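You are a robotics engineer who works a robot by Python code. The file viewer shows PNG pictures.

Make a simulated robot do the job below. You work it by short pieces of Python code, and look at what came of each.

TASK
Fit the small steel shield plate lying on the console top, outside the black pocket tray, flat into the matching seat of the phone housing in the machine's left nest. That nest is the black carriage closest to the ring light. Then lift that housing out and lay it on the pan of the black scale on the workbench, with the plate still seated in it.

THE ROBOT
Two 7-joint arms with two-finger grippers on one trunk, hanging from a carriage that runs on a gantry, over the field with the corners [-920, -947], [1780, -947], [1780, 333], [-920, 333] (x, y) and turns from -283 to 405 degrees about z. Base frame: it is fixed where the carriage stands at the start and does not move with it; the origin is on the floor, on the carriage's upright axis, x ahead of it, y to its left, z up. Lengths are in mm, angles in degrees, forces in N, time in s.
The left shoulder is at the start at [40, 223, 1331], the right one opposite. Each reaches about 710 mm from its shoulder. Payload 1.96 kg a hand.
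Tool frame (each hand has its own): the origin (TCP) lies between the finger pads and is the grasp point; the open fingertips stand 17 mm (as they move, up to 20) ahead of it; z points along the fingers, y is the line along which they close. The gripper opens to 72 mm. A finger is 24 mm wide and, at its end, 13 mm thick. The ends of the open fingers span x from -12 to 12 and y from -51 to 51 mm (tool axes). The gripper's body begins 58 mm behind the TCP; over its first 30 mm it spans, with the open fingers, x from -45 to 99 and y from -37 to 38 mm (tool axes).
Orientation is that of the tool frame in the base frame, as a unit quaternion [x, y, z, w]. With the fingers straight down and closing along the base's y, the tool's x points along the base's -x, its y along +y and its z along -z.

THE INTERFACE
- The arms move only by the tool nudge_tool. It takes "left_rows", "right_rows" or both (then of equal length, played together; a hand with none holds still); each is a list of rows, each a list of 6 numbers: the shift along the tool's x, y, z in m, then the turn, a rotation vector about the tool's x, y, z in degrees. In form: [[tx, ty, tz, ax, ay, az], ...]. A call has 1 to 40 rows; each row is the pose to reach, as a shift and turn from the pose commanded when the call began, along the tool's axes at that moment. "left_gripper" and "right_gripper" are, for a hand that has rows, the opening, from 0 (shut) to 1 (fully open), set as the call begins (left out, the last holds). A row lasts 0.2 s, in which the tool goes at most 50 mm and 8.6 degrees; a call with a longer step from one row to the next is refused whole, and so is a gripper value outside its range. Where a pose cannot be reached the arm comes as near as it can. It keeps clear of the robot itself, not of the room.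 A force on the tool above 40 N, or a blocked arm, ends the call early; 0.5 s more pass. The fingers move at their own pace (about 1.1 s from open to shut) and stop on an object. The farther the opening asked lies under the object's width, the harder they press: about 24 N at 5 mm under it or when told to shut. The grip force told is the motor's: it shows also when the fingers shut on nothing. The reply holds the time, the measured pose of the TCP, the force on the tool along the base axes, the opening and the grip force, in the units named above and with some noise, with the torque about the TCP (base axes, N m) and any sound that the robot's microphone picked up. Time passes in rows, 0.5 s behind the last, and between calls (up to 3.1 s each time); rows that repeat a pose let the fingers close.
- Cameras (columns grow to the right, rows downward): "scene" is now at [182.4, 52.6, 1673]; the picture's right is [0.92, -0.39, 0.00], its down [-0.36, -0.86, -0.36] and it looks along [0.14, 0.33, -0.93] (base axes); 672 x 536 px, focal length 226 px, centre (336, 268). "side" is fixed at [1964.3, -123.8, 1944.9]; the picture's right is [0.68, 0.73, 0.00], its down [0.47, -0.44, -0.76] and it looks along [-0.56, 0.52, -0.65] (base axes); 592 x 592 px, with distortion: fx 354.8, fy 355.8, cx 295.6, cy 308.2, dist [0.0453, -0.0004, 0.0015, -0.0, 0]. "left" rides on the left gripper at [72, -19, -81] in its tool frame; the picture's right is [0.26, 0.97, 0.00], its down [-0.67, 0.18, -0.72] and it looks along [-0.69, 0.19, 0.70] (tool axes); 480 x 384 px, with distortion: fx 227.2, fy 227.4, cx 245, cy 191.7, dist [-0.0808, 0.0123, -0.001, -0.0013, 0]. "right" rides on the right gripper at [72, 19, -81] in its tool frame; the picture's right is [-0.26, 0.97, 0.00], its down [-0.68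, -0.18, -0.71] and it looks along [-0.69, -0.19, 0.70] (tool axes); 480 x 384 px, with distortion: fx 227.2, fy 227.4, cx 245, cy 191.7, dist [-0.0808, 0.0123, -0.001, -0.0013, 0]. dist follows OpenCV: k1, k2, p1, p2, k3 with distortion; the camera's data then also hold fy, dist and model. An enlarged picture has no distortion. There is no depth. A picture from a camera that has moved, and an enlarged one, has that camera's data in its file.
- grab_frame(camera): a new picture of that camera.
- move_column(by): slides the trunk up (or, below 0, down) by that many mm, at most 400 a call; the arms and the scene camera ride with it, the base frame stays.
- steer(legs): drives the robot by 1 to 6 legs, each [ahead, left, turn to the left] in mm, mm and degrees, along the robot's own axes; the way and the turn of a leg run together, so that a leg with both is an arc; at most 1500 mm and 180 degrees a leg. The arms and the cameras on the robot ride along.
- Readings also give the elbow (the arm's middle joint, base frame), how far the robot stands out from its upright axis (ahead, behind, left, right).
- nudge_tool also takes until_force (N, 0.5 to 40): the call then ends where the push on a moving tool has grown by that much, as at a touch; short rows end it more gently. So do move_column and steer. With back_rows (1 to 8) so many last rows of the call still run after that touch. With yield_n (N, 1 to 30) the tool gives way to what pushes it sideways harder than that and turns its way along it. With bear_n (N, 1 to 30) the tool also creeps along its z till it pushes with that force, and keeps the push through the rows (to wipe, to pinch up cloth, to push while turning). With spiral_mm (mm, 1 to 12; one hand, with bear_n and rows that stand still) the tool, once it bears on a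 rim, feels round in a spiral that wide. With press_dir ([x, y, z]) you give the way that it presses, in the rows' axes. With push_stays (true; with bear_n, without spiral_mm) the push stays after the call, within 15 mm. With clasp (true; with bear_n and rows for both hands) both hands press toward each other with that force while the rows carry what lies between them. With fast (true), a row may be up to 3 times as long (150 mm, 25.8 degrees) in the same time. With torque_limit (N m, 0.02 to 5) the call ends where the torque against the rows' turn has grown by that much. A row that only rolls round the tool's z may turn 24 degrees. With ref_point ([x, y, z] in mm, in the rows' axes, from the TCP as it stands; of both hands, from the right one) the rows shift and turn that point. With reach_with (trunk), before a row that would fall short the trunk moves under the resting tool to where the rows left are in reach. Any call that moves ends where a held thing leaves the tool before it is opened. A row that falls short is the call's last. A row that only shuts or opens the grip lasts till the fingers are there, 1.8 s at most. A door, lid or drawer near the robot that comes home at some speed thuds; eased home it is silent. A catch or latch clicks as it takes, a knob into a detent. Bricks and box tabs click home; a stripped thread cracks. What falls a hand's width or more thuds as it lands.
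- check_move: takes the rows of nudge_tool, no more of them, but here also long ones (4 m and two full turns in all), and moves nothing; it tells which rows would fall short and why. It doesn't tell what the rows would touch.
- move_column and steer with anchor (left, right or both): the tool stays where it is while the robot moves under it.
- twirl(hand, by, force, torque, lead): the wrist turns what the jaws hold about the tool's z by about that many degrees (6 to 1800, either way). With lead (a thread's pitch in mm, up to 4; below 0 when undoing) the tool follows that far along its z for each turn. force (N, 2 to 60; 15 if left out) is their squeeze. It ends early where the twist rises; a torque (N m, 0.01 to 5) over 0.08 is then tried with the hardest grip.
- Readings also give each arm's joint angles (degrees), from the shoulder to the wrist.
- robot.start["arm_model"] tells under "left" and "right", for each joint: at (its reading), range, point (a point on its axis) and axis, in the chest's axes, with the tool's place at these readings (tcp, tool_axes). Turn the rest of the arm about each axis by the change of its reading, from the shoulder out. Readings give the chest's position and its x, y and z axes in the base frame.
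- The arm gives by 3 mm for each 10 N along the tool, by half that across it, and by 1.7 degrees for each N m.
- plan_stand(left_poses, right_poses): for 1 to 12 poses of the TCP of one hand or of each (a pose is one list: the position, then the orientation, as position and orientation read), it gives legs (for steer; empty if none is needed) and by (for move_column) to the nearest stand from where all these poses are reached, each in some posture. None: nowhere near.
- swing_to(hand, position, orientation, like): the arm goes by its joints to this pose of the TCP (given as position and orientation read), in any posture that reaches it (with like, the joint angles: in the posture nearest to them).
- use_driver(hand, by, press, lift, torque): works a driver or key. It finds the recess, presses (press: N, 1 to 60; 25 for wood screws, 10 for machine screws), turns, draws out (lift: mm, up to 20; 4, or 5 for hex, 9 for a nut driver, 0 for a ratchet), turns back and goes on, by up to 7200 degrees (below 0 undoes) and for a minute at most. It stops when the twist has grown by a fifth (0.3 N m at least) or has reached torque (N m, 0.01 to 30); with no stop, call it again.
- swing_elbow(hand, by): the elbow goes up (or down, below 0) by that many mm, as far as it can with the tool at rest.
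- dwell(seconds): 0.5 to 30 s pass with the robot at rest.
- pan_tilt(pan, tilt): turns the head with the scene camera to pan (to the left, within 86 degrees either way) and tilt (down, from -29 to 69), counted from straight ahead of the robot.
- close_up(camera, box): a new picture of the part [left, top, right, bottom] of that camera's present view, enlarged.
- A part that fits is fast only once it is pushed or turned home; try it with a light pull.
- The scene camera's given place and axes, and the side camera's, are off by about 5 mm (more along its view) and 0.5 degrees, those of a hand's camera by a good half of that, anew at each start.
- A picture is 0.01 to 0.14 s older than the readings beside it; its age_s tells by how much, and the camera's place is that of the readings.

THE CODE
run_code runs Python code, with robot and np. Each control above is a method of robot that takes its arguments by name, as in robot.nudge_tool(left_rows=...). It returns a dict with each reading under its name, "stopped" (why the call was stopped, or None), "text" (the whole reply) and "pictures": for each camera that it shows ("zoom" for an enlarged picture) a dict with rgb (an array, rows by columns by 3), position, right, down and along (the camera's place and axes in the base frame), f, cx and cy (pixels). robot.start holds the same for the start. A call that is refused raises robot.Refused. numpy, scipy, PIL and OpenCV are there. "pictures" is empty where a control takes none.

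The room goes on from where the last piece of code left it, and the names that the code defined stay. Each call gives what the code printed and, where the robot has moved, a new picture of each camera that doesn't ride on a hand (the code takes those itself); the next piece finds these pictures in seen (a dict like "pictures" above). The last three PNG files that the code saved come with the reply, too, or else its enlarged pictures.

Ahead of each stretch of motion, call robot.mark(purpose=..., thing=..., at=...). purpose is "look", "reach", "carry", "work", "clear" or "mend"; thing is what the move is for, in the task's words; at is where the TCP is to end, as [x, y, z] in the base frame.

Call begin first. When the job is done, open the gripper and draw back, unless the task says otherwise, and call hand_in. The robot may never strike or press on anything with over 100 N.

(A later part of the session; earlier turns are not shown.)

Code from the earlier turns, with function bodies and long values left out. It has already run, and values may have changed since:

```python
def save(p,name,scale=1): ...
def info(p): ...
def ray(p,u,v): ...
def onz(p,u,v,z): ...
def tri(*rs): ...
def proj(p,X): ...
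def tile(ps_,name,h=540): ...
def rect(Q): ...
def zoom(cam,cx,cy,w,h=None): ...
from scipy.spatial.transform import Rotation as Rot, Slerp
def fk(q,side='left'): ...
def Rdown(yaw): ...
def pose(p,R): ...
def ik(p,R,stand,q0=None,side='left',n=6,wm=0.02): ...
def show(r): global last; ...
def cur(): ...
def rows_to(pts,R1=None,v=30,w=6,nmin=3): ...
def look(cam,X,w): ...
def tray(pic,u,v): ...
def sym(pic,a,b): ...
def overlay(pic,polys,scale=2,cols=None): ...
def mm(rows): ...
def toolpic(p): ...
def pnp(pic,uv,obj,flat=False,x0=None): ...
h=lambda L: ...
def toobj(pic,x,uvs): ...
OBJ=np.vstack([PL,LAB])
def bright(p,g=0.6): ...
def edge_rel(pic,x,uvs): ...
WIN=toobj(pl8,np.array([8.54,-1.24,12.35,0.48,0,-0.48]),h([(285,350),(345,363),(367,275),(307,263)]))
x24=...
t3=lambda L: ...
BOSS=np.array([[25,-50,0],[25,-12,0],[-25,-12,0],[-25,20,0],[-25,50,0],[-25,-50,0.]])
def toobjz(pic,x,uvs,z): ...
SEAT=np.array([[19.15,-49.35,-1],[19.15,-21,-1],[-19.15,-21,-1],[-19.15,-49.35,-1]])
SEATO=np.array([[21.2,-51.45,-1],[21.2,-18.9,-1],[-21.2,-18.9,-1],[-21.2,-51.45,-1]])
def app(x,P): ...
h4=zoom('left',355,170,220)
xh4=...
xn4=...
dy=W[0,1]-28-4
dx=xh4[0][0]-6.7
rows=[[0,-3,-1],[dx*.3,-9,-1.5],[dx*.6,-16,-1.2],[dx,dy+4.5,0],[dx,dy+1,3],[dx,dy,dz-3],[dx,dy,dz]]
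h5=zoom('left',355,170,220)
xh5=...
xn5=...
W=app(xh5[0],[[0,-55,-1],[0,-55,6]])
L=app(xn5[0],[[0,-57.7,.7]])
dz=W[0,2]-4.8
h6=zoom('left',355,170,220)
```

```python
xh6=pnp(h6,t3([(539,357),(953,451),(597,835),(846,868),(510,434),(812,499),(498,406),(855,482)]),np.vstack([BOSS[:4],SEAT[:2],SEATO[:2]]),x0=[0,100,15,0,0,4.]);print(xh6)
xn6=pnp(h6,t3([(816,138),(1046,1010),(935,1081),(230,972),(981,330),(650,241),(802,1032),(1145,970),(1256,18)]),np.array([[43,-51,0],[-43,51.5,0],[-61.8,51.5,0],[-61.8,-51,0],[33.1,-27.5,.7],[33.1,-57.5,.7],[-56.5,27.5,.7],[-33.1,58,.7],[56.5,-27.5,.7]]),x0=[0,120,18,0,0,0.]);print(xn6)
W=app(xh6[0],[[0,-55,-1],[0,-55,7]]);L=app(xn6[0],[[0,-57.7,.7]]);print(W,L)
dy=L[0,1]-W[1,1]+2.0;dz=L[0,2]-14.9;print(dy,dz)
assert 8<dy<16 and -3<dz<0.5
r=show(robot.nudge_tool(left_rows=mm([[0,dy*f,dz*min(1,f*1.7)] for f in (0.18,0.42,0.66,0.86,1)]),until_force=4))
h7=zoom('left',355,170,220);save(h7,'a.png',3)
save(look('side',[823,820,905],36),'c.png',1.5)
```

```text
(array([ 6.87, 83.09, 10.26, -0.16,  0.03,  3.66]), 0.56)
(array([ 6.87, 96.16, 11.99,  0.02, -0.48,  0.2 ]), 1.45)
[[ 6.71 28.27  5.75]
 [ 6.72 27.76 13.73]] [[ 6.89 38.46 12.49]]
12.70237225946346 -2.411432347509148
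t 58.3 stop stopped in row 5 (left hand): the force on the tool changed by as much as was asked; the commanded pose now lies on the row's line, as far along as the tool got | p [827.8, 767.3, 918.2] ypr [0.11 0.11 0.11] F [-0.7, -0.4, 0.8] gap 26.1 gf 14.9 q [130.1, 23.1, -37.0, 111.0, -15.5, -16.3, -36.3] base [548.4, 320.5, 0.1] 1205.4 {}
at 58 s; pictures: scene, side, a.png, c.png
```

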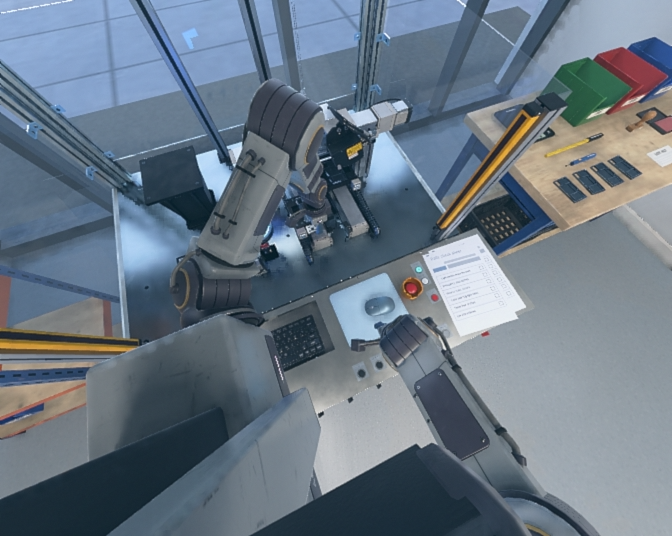

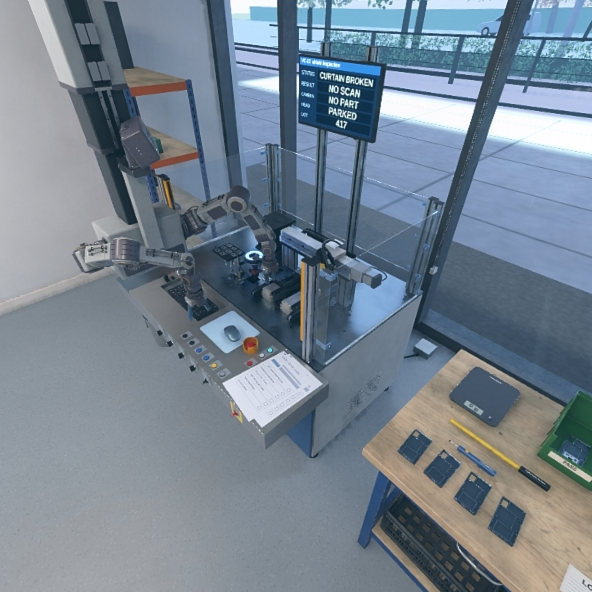

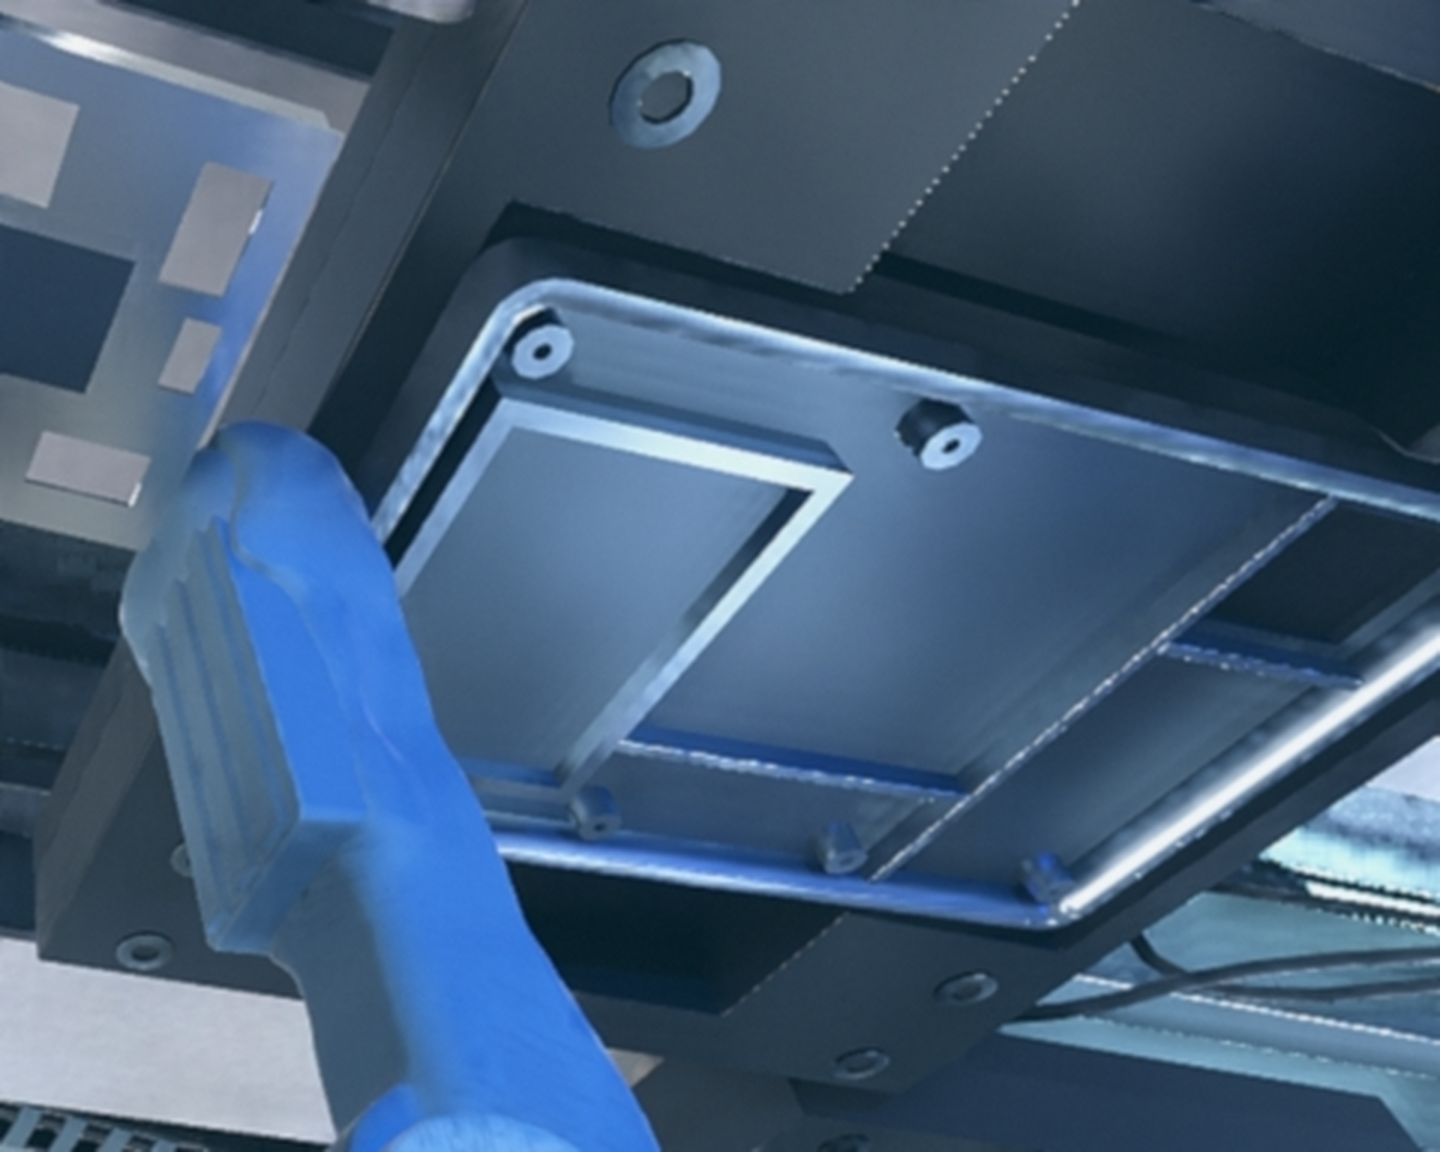

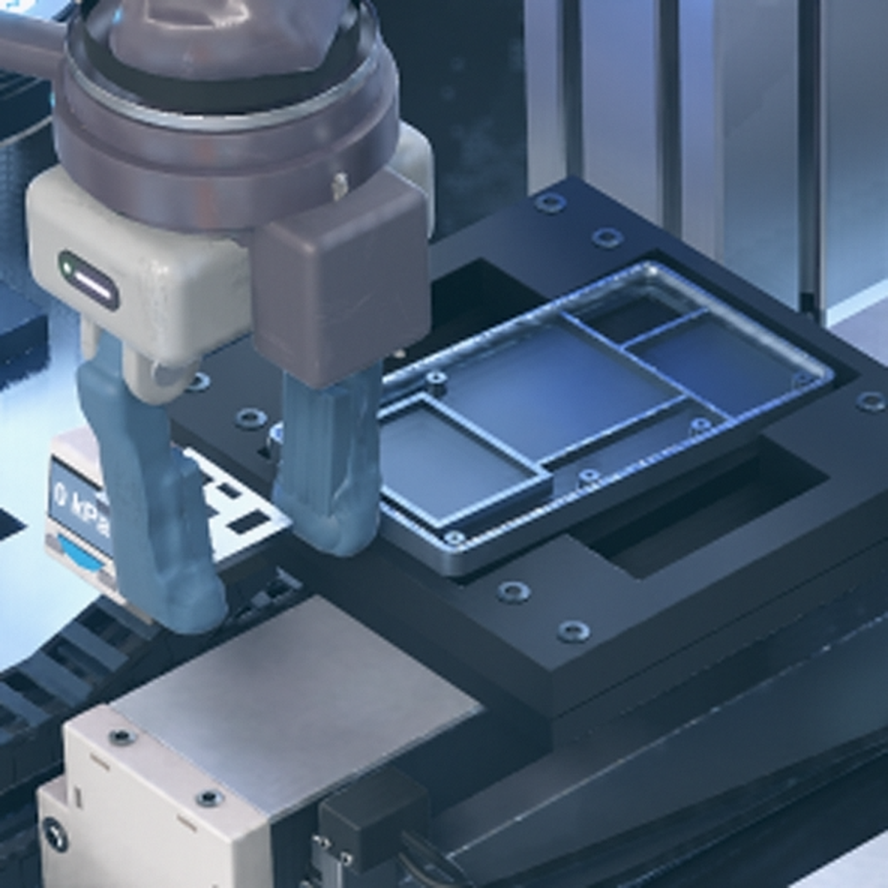

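```python
r=show(robot.nudge_tool(left_rows=mm([[0,1.2,-0.9],[0,2.6,-1.4],[0,3.6,-1.6]]),until_force=5))
h8=zoom('left',355,170,220);save(h8,'a.png',3)
save(look('side',[823,830,900],36),'c.png',1.5)
```

```text
t 59.3 stop None | p [829.0, 770.7, 920.9] ypr [0.11 0.11 0.11] F [0.5, 0.1, 0.3] gap 26.1 gf 14.4 q [130.3, 23.2, -37.3, 110.4, -15.6, -17.0, -36.4] base [548.4, 320.4, 0.1] 1205.5 {}
at 59 s; pictures: scene, side, a.png, c.png
```

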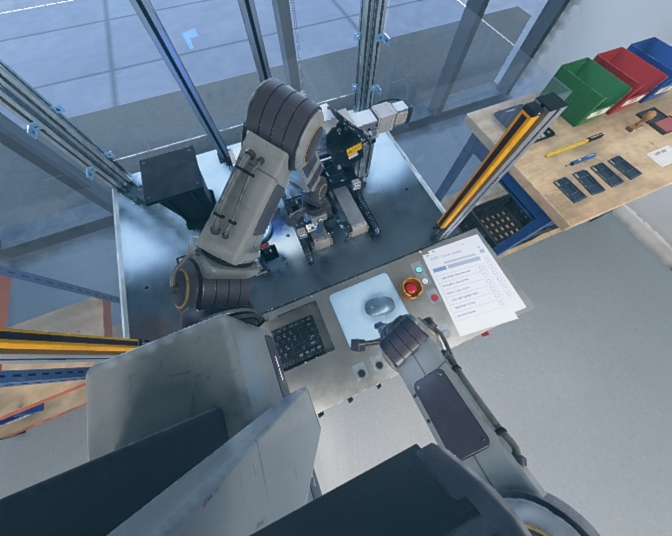

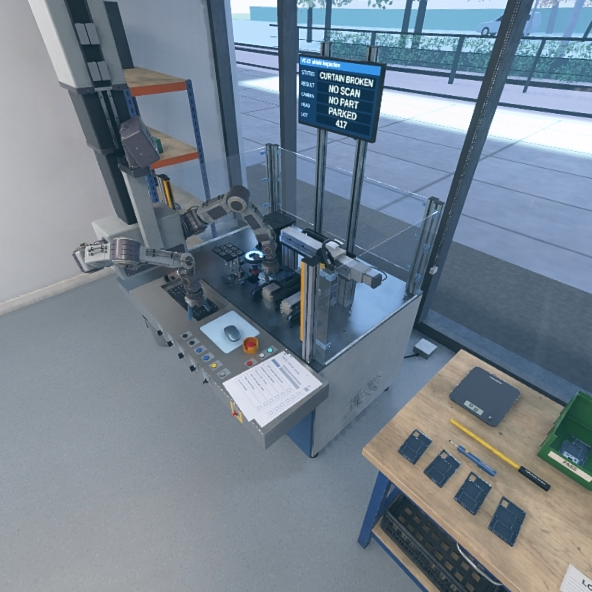

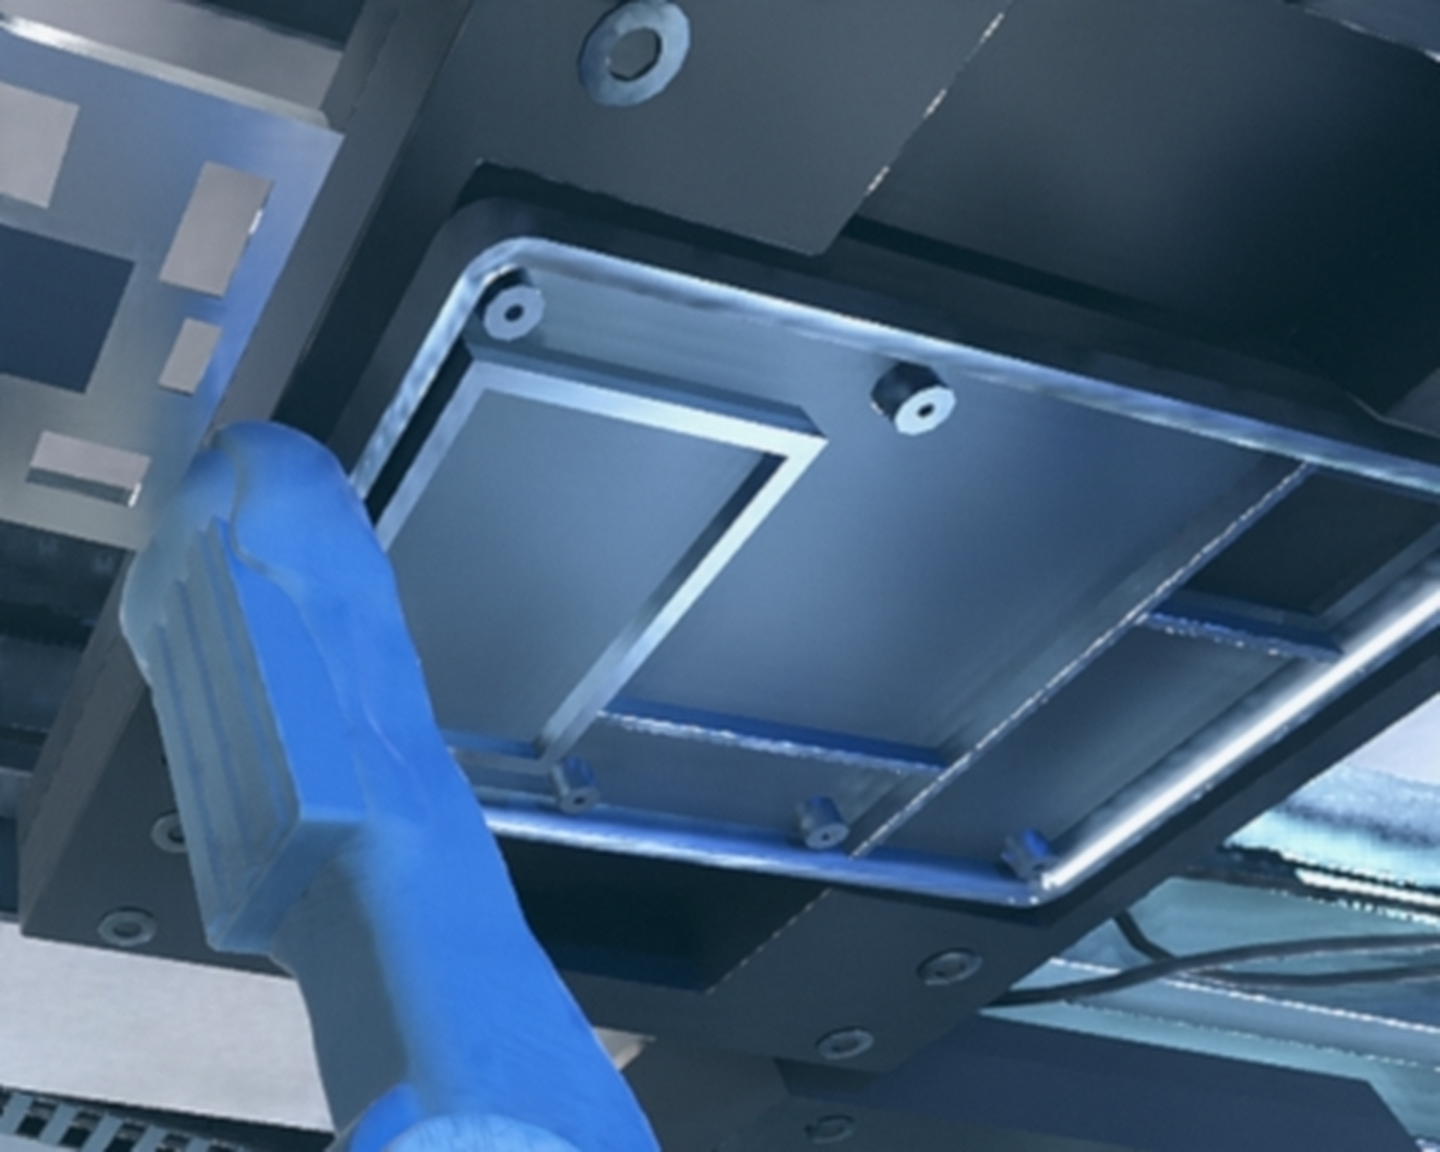

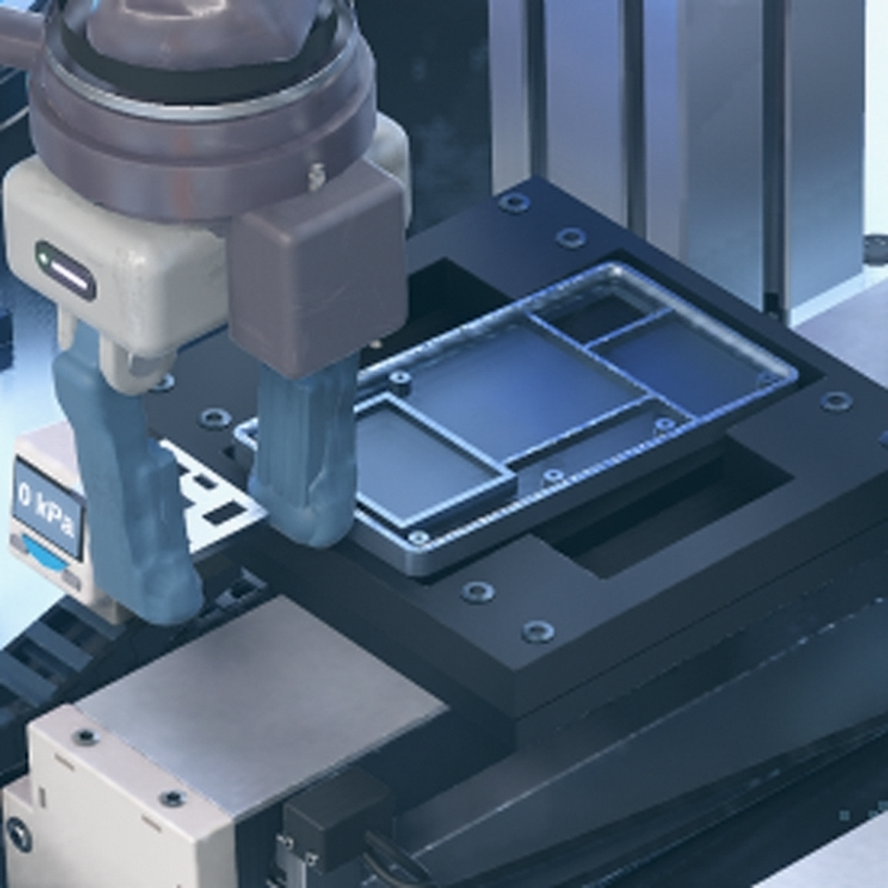

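```python
xh8=pnp(h8,t3([(514,313),(925,410),(579,800),(826,838),(484,391),(786,457),(472,361),(827,440)]),np.vstack([BOSS[:4],SEAT[:2],SEATO[:2]]),x0=[0,100,15,0,0,4.]);print(xh8)
xn8=pnp(h8,t3([(635,51),(950,967),(845,1042),(126,928),(818,254),(483,159),(707,992)]),np.array([[43,-51,0],[-43,51.5,0],[-61.8,51.5,0],[-61.8,-51,0],[33.1,-27.5,.7],[33.1,-57.5,.7],[-56.5,27.5,.7]]),x0=[0,120,18,0,0,0.]);print(xn8)
W=app(xh8[0],[[0,-55,-1],[0,-55,7]]);L=app(xn8[0],[[0,-57.7,.7]]);print(W,L)
dz=float(np.clip(L[0,2]-15.0,0,1.5))
r=show(robot.nudge_tool(left_rows=mm([[0,1,dz*.5],[0,2,dz],[0,2.8,dz]]),until_force=6))
h9=zoom('left',355,170,220);save(h9,'a.png',3)
save(look('side',[823,830,900],36),'c.png',1.5)
```

```text
(array([ 8.04, 81.27, 13.57, -0.12, -0.04,  3.44]), 0.59)
(array([ 7.22, 83.49, 16.51,  0.17, -1.1 ,  0.1 ]), 1.81)
[[ 7.93 26.43  9.27]
 [ 7.92 25.95 17.26]] [[ 7.38 25.79 17.11]]
t 60.8 stop stopped in row 3 (left hand): the force on the tool changed by as much as was asked; the commanded pose now lies on the row's line, as far along as the tool got | p [827.8, 774.3, 924.2] ypr [0.12 0.11 0.8 ] F [-1.8, -1.7, 13.2] gap 26.1 gf 13.9 q [130.7, 22.9, -37.8, 110.5, -15.4, -17.0, -36.5] base [548.4, 320.4, 0.1] 1205.7 {}
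at 61 s; pictures: scene, side, a.png, c.png
```

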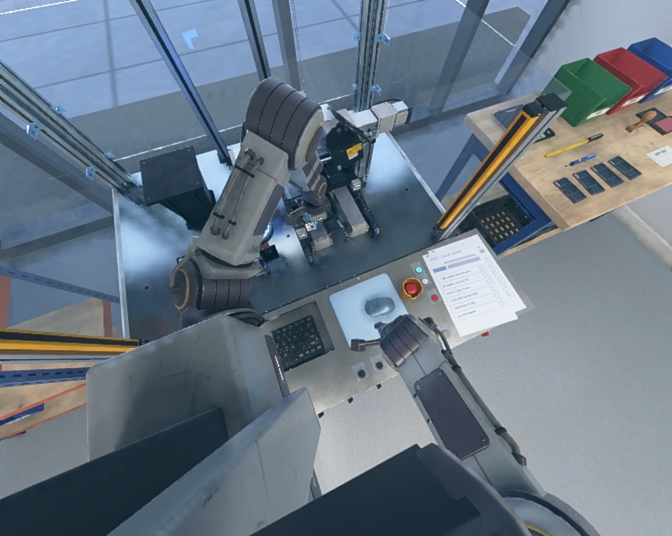

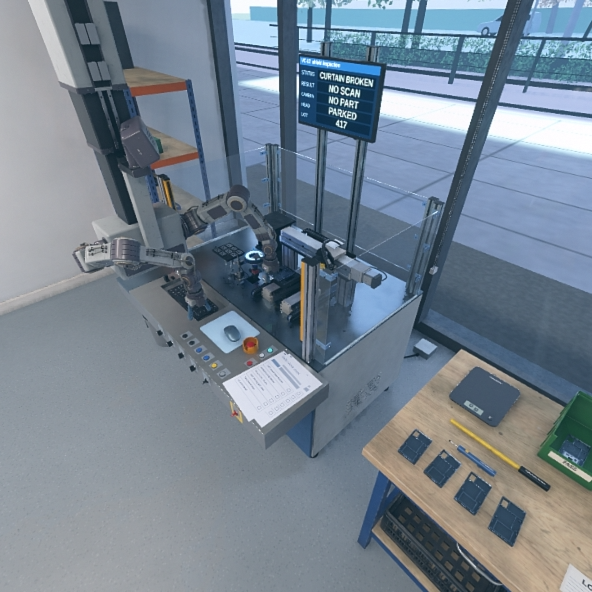

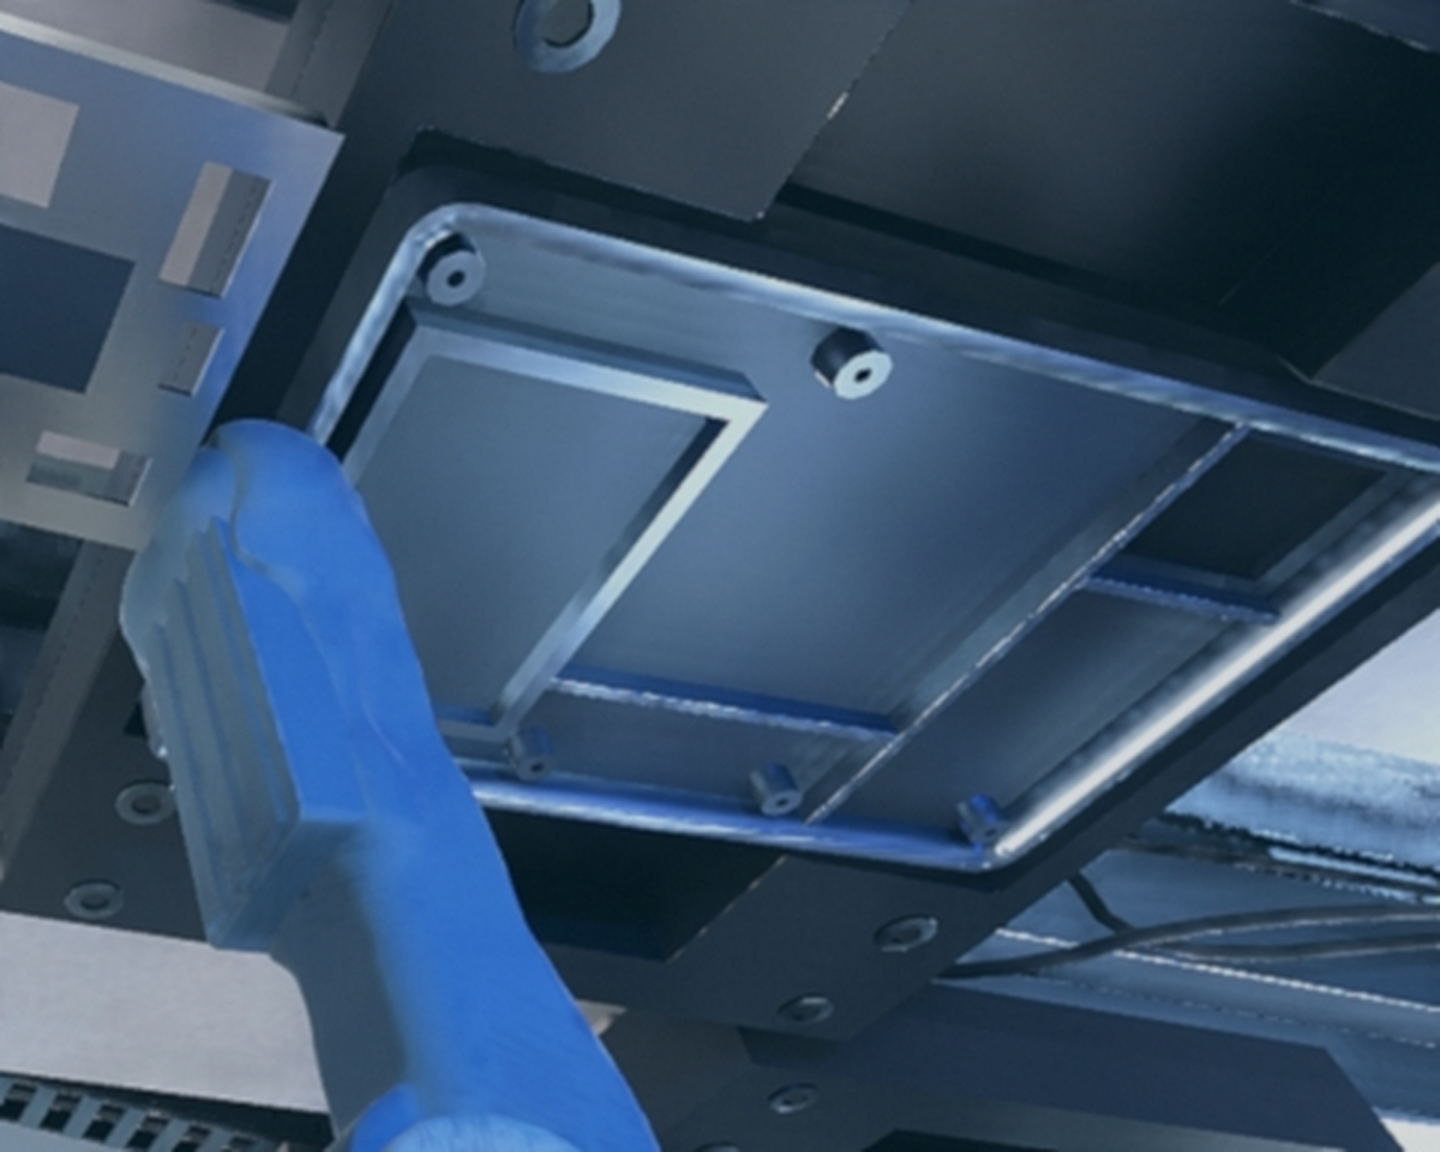

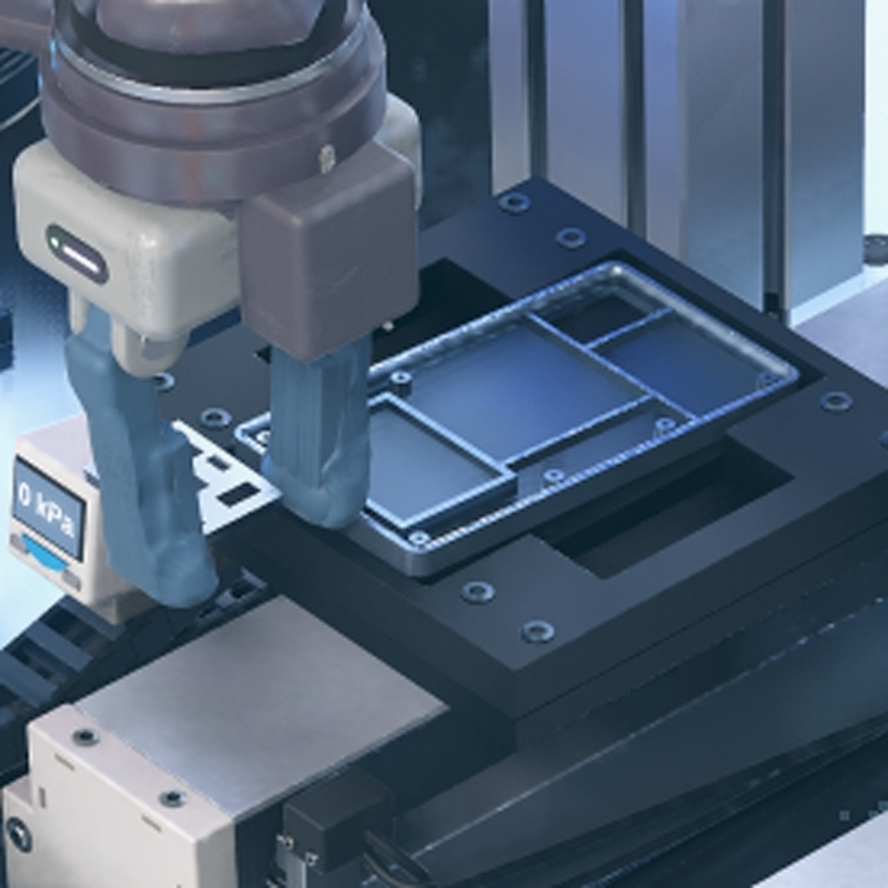

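```python
r=show(robot.nudge_tool(left_rows=mm([[0,-2.5,-0.5],[0,-5,0.5],[0,-6.3,1.5],[0,-5.8,1.7],[0,-4.2,1.6],[0,-2.8,1.4],[0,-1.7,1.2]])))
h9=zoom('left',355,170,220);save(h9,'a.png',3)
save(look('side',[823,830,900],36),'c.png',1.5)
```

```text
t 62.5 stop None | p [829.1, 767.4, 918.4] ypr [ 0.    0.   -0.23] F [-0.5, -7.3, 5.0] gap 26.1 gf 14.6 q [130.0, 23.4, -37.1, 110.4, -15.7, -16.8, -36.5] base [548.4, 320.4, 0.1] 1207.0 {}
at 62 s; pictures: scene, side, a.png, c.png
```

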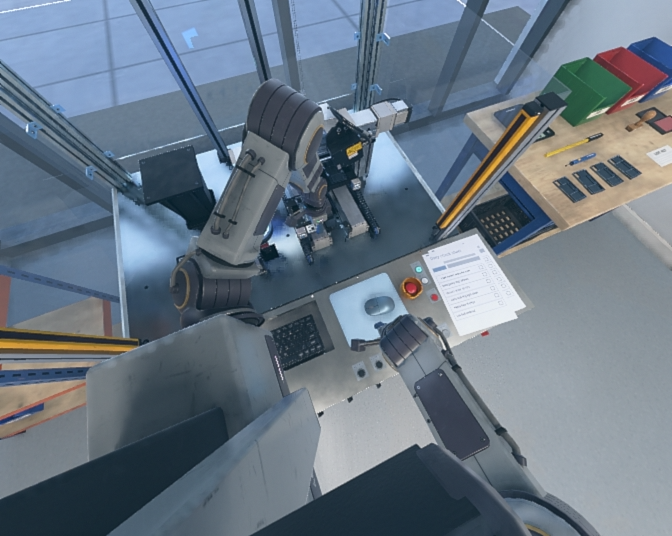

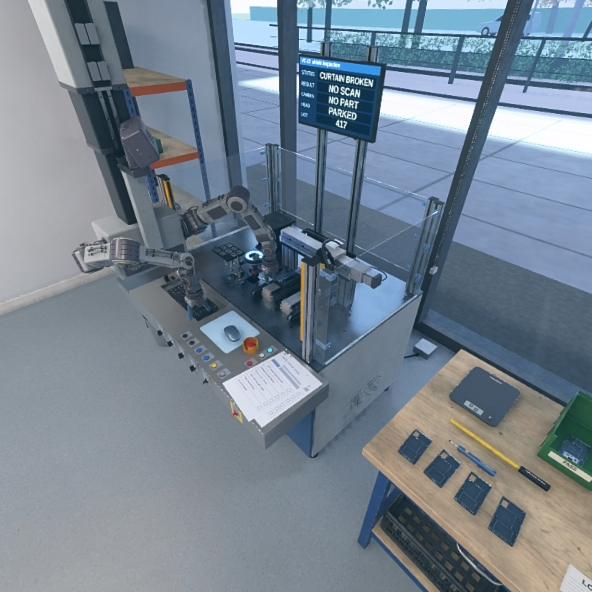

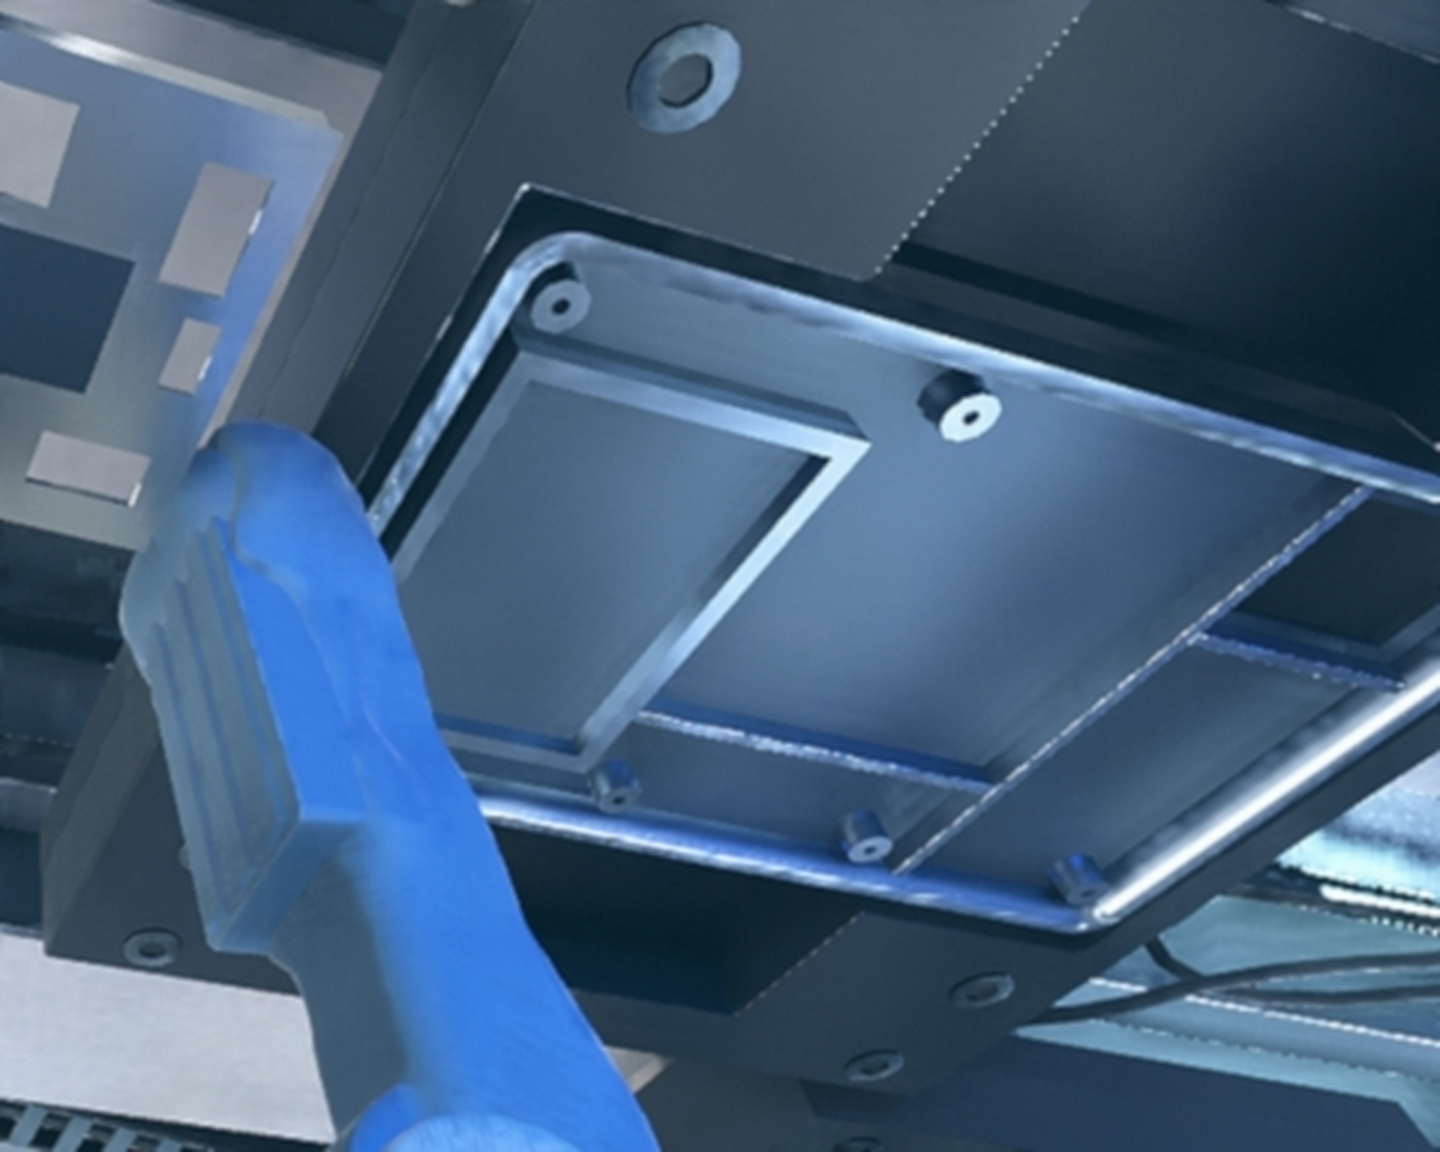

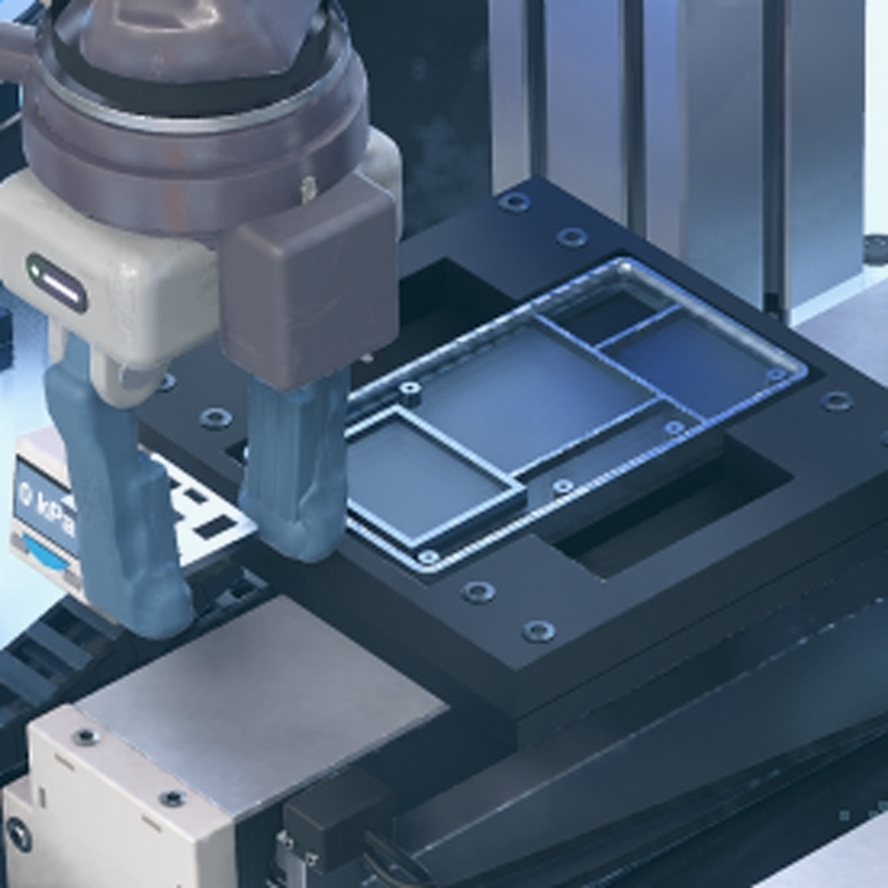

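```python
xh9=pnp(h9,t3([(561,305),(970,417),(619,799),(870,851),(532,380),(832,458),(521,351),(872,442),(582,753)]),np.vstack([BOSS[:4],SEAT[:2],SEATO[:2],SEAT[2]]),x0=[0,100,15,0,0,0.]);print(xh9)
DEL=np.array([-6.6,1.4,5.2])
def Tm(x):
    T=np.eye(4);T[:3,:3]=Rot.from_euler('ZYX',x[3:],degrees=True).as_matrix();T[:3,3]=x[:3];return T
def Tx(T): return np.r_[T[:3,3],Rot.from_matrix(T[:3,:3]).as_euler('ZYX',degrees=True)]
xp=x24[0].copy();xp[4]=0.3;xp[5]=-0.6
TP=Tm(xp)@Tm(np.array([0,0,0,90,0,0.]))      # plate (x along the long side) in camera-tool axes
def want(depth,th=13,xf=18.2):
    T=Tm(np.array([0,0,0,0,-th,0.]));T[:3,3]=np.array([xf,-35.18,-1+depth])-T[:3,:3]@[18,0,2.5];return T
def move_for(xh,Tw):
    M=Tm(xh)@Tw@np.linalg.inv(TP);D=np.eye(4);D[:3,3]=DEL;M=D@M@np.linalg.inv(D)
    return M[:3,3],np.degrees(Rot.from_matrix(M[:3,:3]).as_rotvec())
t,rv=move_for(xh9[0],want(-4));print(t,rv)
t=t-np.array([0,2.5,1.5])   # the commanded pose lies this far inside the lip
robot.mark(purpose='carry',thing='shield plate',at=[float(v) for v in cur()[0]+cur()[1]@(t+[0,2.5,6.5])])
rows=[[0,-1.5,-3,0,0,0],[0,-1,-7,0,0,0]]
for f in (0.08,0.22,0.4,0.6,0.78,0.92,1):
    rows.append([t[0]*f,t[1]*f,-9+(t[2]+9)*f-6*np.sin(np.pi*f)*0.6]+list(rv*f))
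print(np.array(rows))
r=show(robot.nudge_tool(left_rows=mm(rows)))
h10=zoom('left',275,135,190);save(h10,'a.png',3)
save(look('side',[828,820,905],36),'c.png',1.5)
```

```text
(array([ 7.72, 87.26, 14.65, -0.19,  0.04, -0.69]), 0.55)
[-12.92  53.26  -7.55] [ -0.89 -13.57  -1.17]
[[  0.    -1.5   -3.     0.     0.     0.  ]
 [  0.    -1.    -7.     0.     0.     0.  ]
 [ -1.03   4.06  -9.9   -0.07  -1.09  -0.09]
 [ -2.84  11.17 -11.31  -0.19  -2.98  -0.26]
 [ -5.17  20.31 -12.44  -0.35  -5.43  -0.47]
 [ -7.75  30.46 -12.45  -0.53  -8.14  -0.7 ]
 [-10.08  39.59 -11.33  -0.69 -10.58  -0.91]
 [-11.89  46.7   -9.94  -0.82 -12.48  -1.07]
 [-12.92  50.76  -9.05  -0.89 -13.57  -1.17]]
t 64.7 stop None | p [840.9, 822.0, 927.3] ypr [  1.06 -13.45   0.8 ] F [-0.6, -0.5, 0.0] gap 26.1 gf 14.9 q [134.6, 33.7, -44.1, 105.7, -22.6, -10.5, -44.2] base [548.4, 320.4, 0.1] 1206.1 {}
at 65 s; pictures: scene, side, a.png, c.png
```

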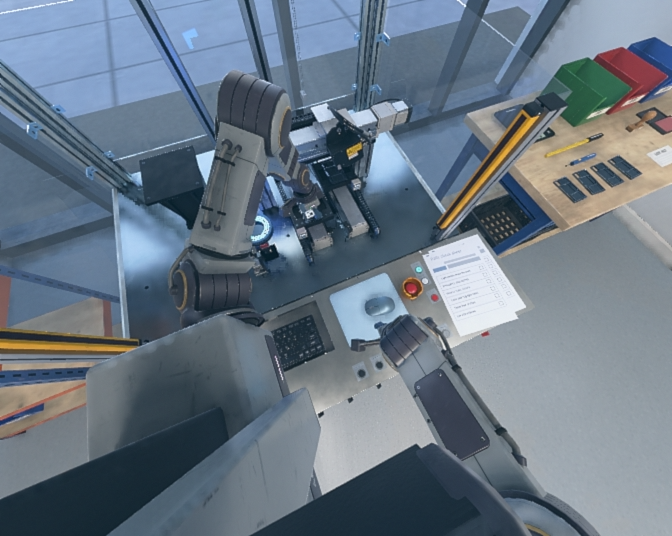

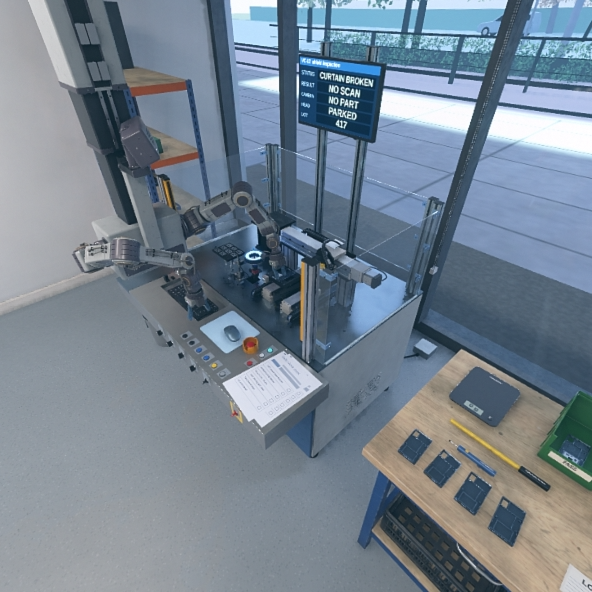

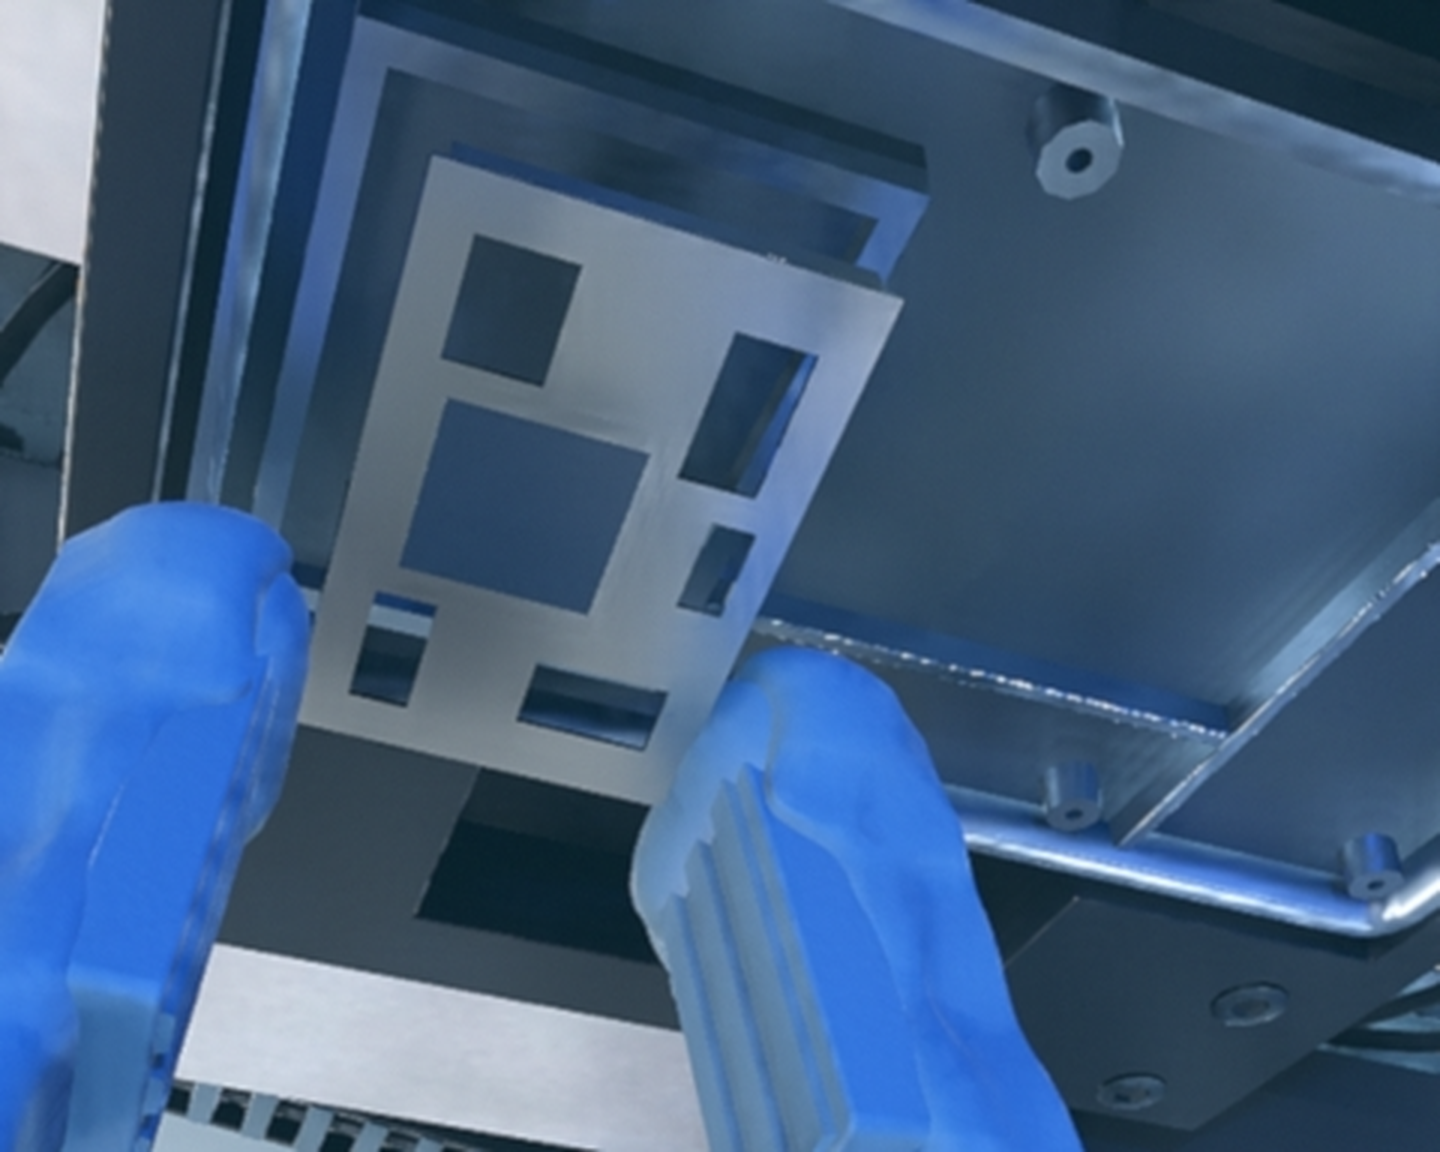

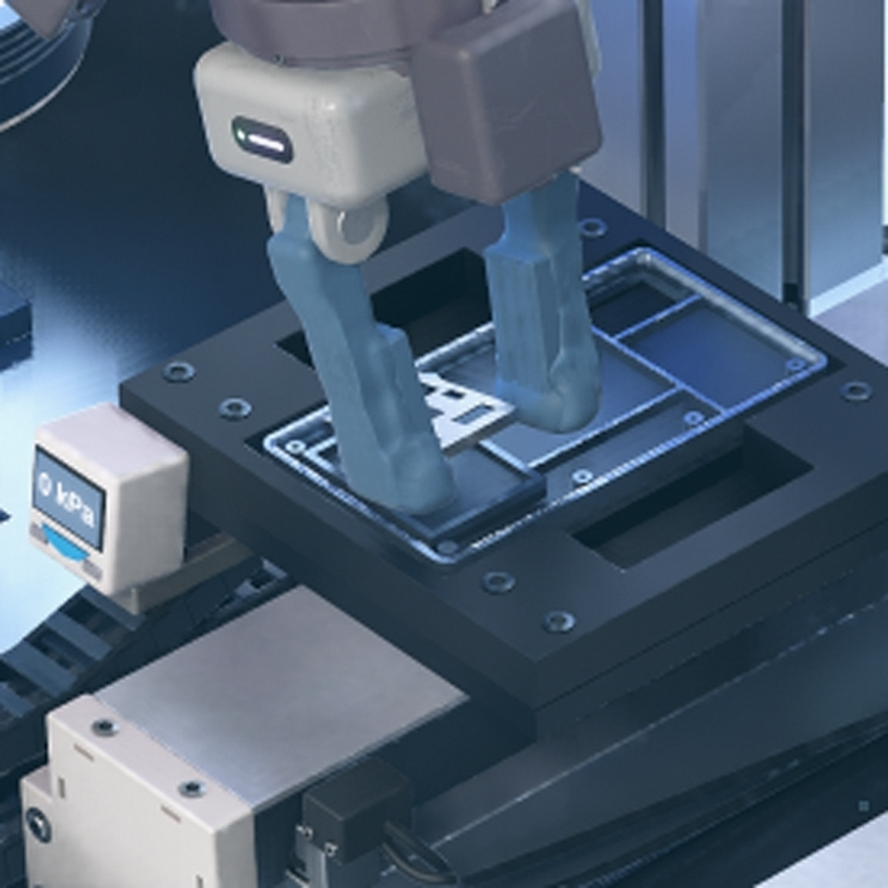

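```python
xp10=pnp(h10,t3([(432,155),(298,723),(905,299),(447,399),(398,566),(590,615),(651,455),(645,751),(515,720),(539,663)]),np.vstack([OBJ[[0,1,3,4,5,6,7]],WIN[[0,3,2]]]),x0=[25,0,7,-90,0,0.]);print(xp10)
HM=np.vstack([BOSS[1:5],SEAT[:2],SEATO[:2]])
xh10=pnp(h10,t3([(1079,159),(1073,813),(1375,885),(387,69),(879,219),(357,15),(930,196)]),HM[[0,2,3,4,5,6,7]],x0=[25,35,15,0,13,0.]);print(xh10)
TP=Tm(xp10[0])@Tm(np.array([0,0,0,90,0,0.]))
PC=np.array([[18,-13,2.5],[18,13,2.5],[-18,13,2.5],[-18,-13,2.5]])
def report(xh):
    Tr=np.linalg.inv(Tm(xh))@TP;print('plate in housing',Tx(Tr));print('bottom corners rel. seat centre/rim top');print(app(Tx(Tr),PC)-[0,-35.18,-1])
report(xh10[0])
t,rv=move_for(xh10[0],want(-1.2));print(t,rv)
```

```text
(array([ 25.17,  -1.11,   6.99, -89.35,   0.05,  -0.55]), 0.99)
(array([25.39, 32.29, 20.75,  1.05, 13.33,  1.08]), 0.42)
plate in housing [  2.36 -33.64 -12.95  -0.16 -12.79  -0.96]
bottom corners rel. seat centre/rim top
[[ 19.28 -11.47  -5.32]
 [ 19.45  14.53  -5.74]
 [-15.66  14.63 -13.71]
 [-15.83 -11.36 -13.28]]
[-0.06 -1.46  4.31] [ 1.   -0.21  0.15]
at 65 s; pictures: none, as the robot has not moved
```

```python
r=show(robot.nudge_tool(left_rows=mm([np.r_[t,rv]*f for f in (0.4,0.8,1)])))
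h11=zoom('left',275,135,190);save(h11,'a.png',3)
```

```text
t 65.5 stop None | p [842.9, 819.8, 922.5] ypr [  1.14 -13.67   0.09] F [-0.8, -0.6, 0.2] gap 26.1 gf 13.9 q [133.8, 34.6, -43.2, 105.0, -22.9, -10.4, -44.2] base [548.4, 320.4, 0.1] 1206.1 {}
at 66 s; pictures: scene, side, a.png
```

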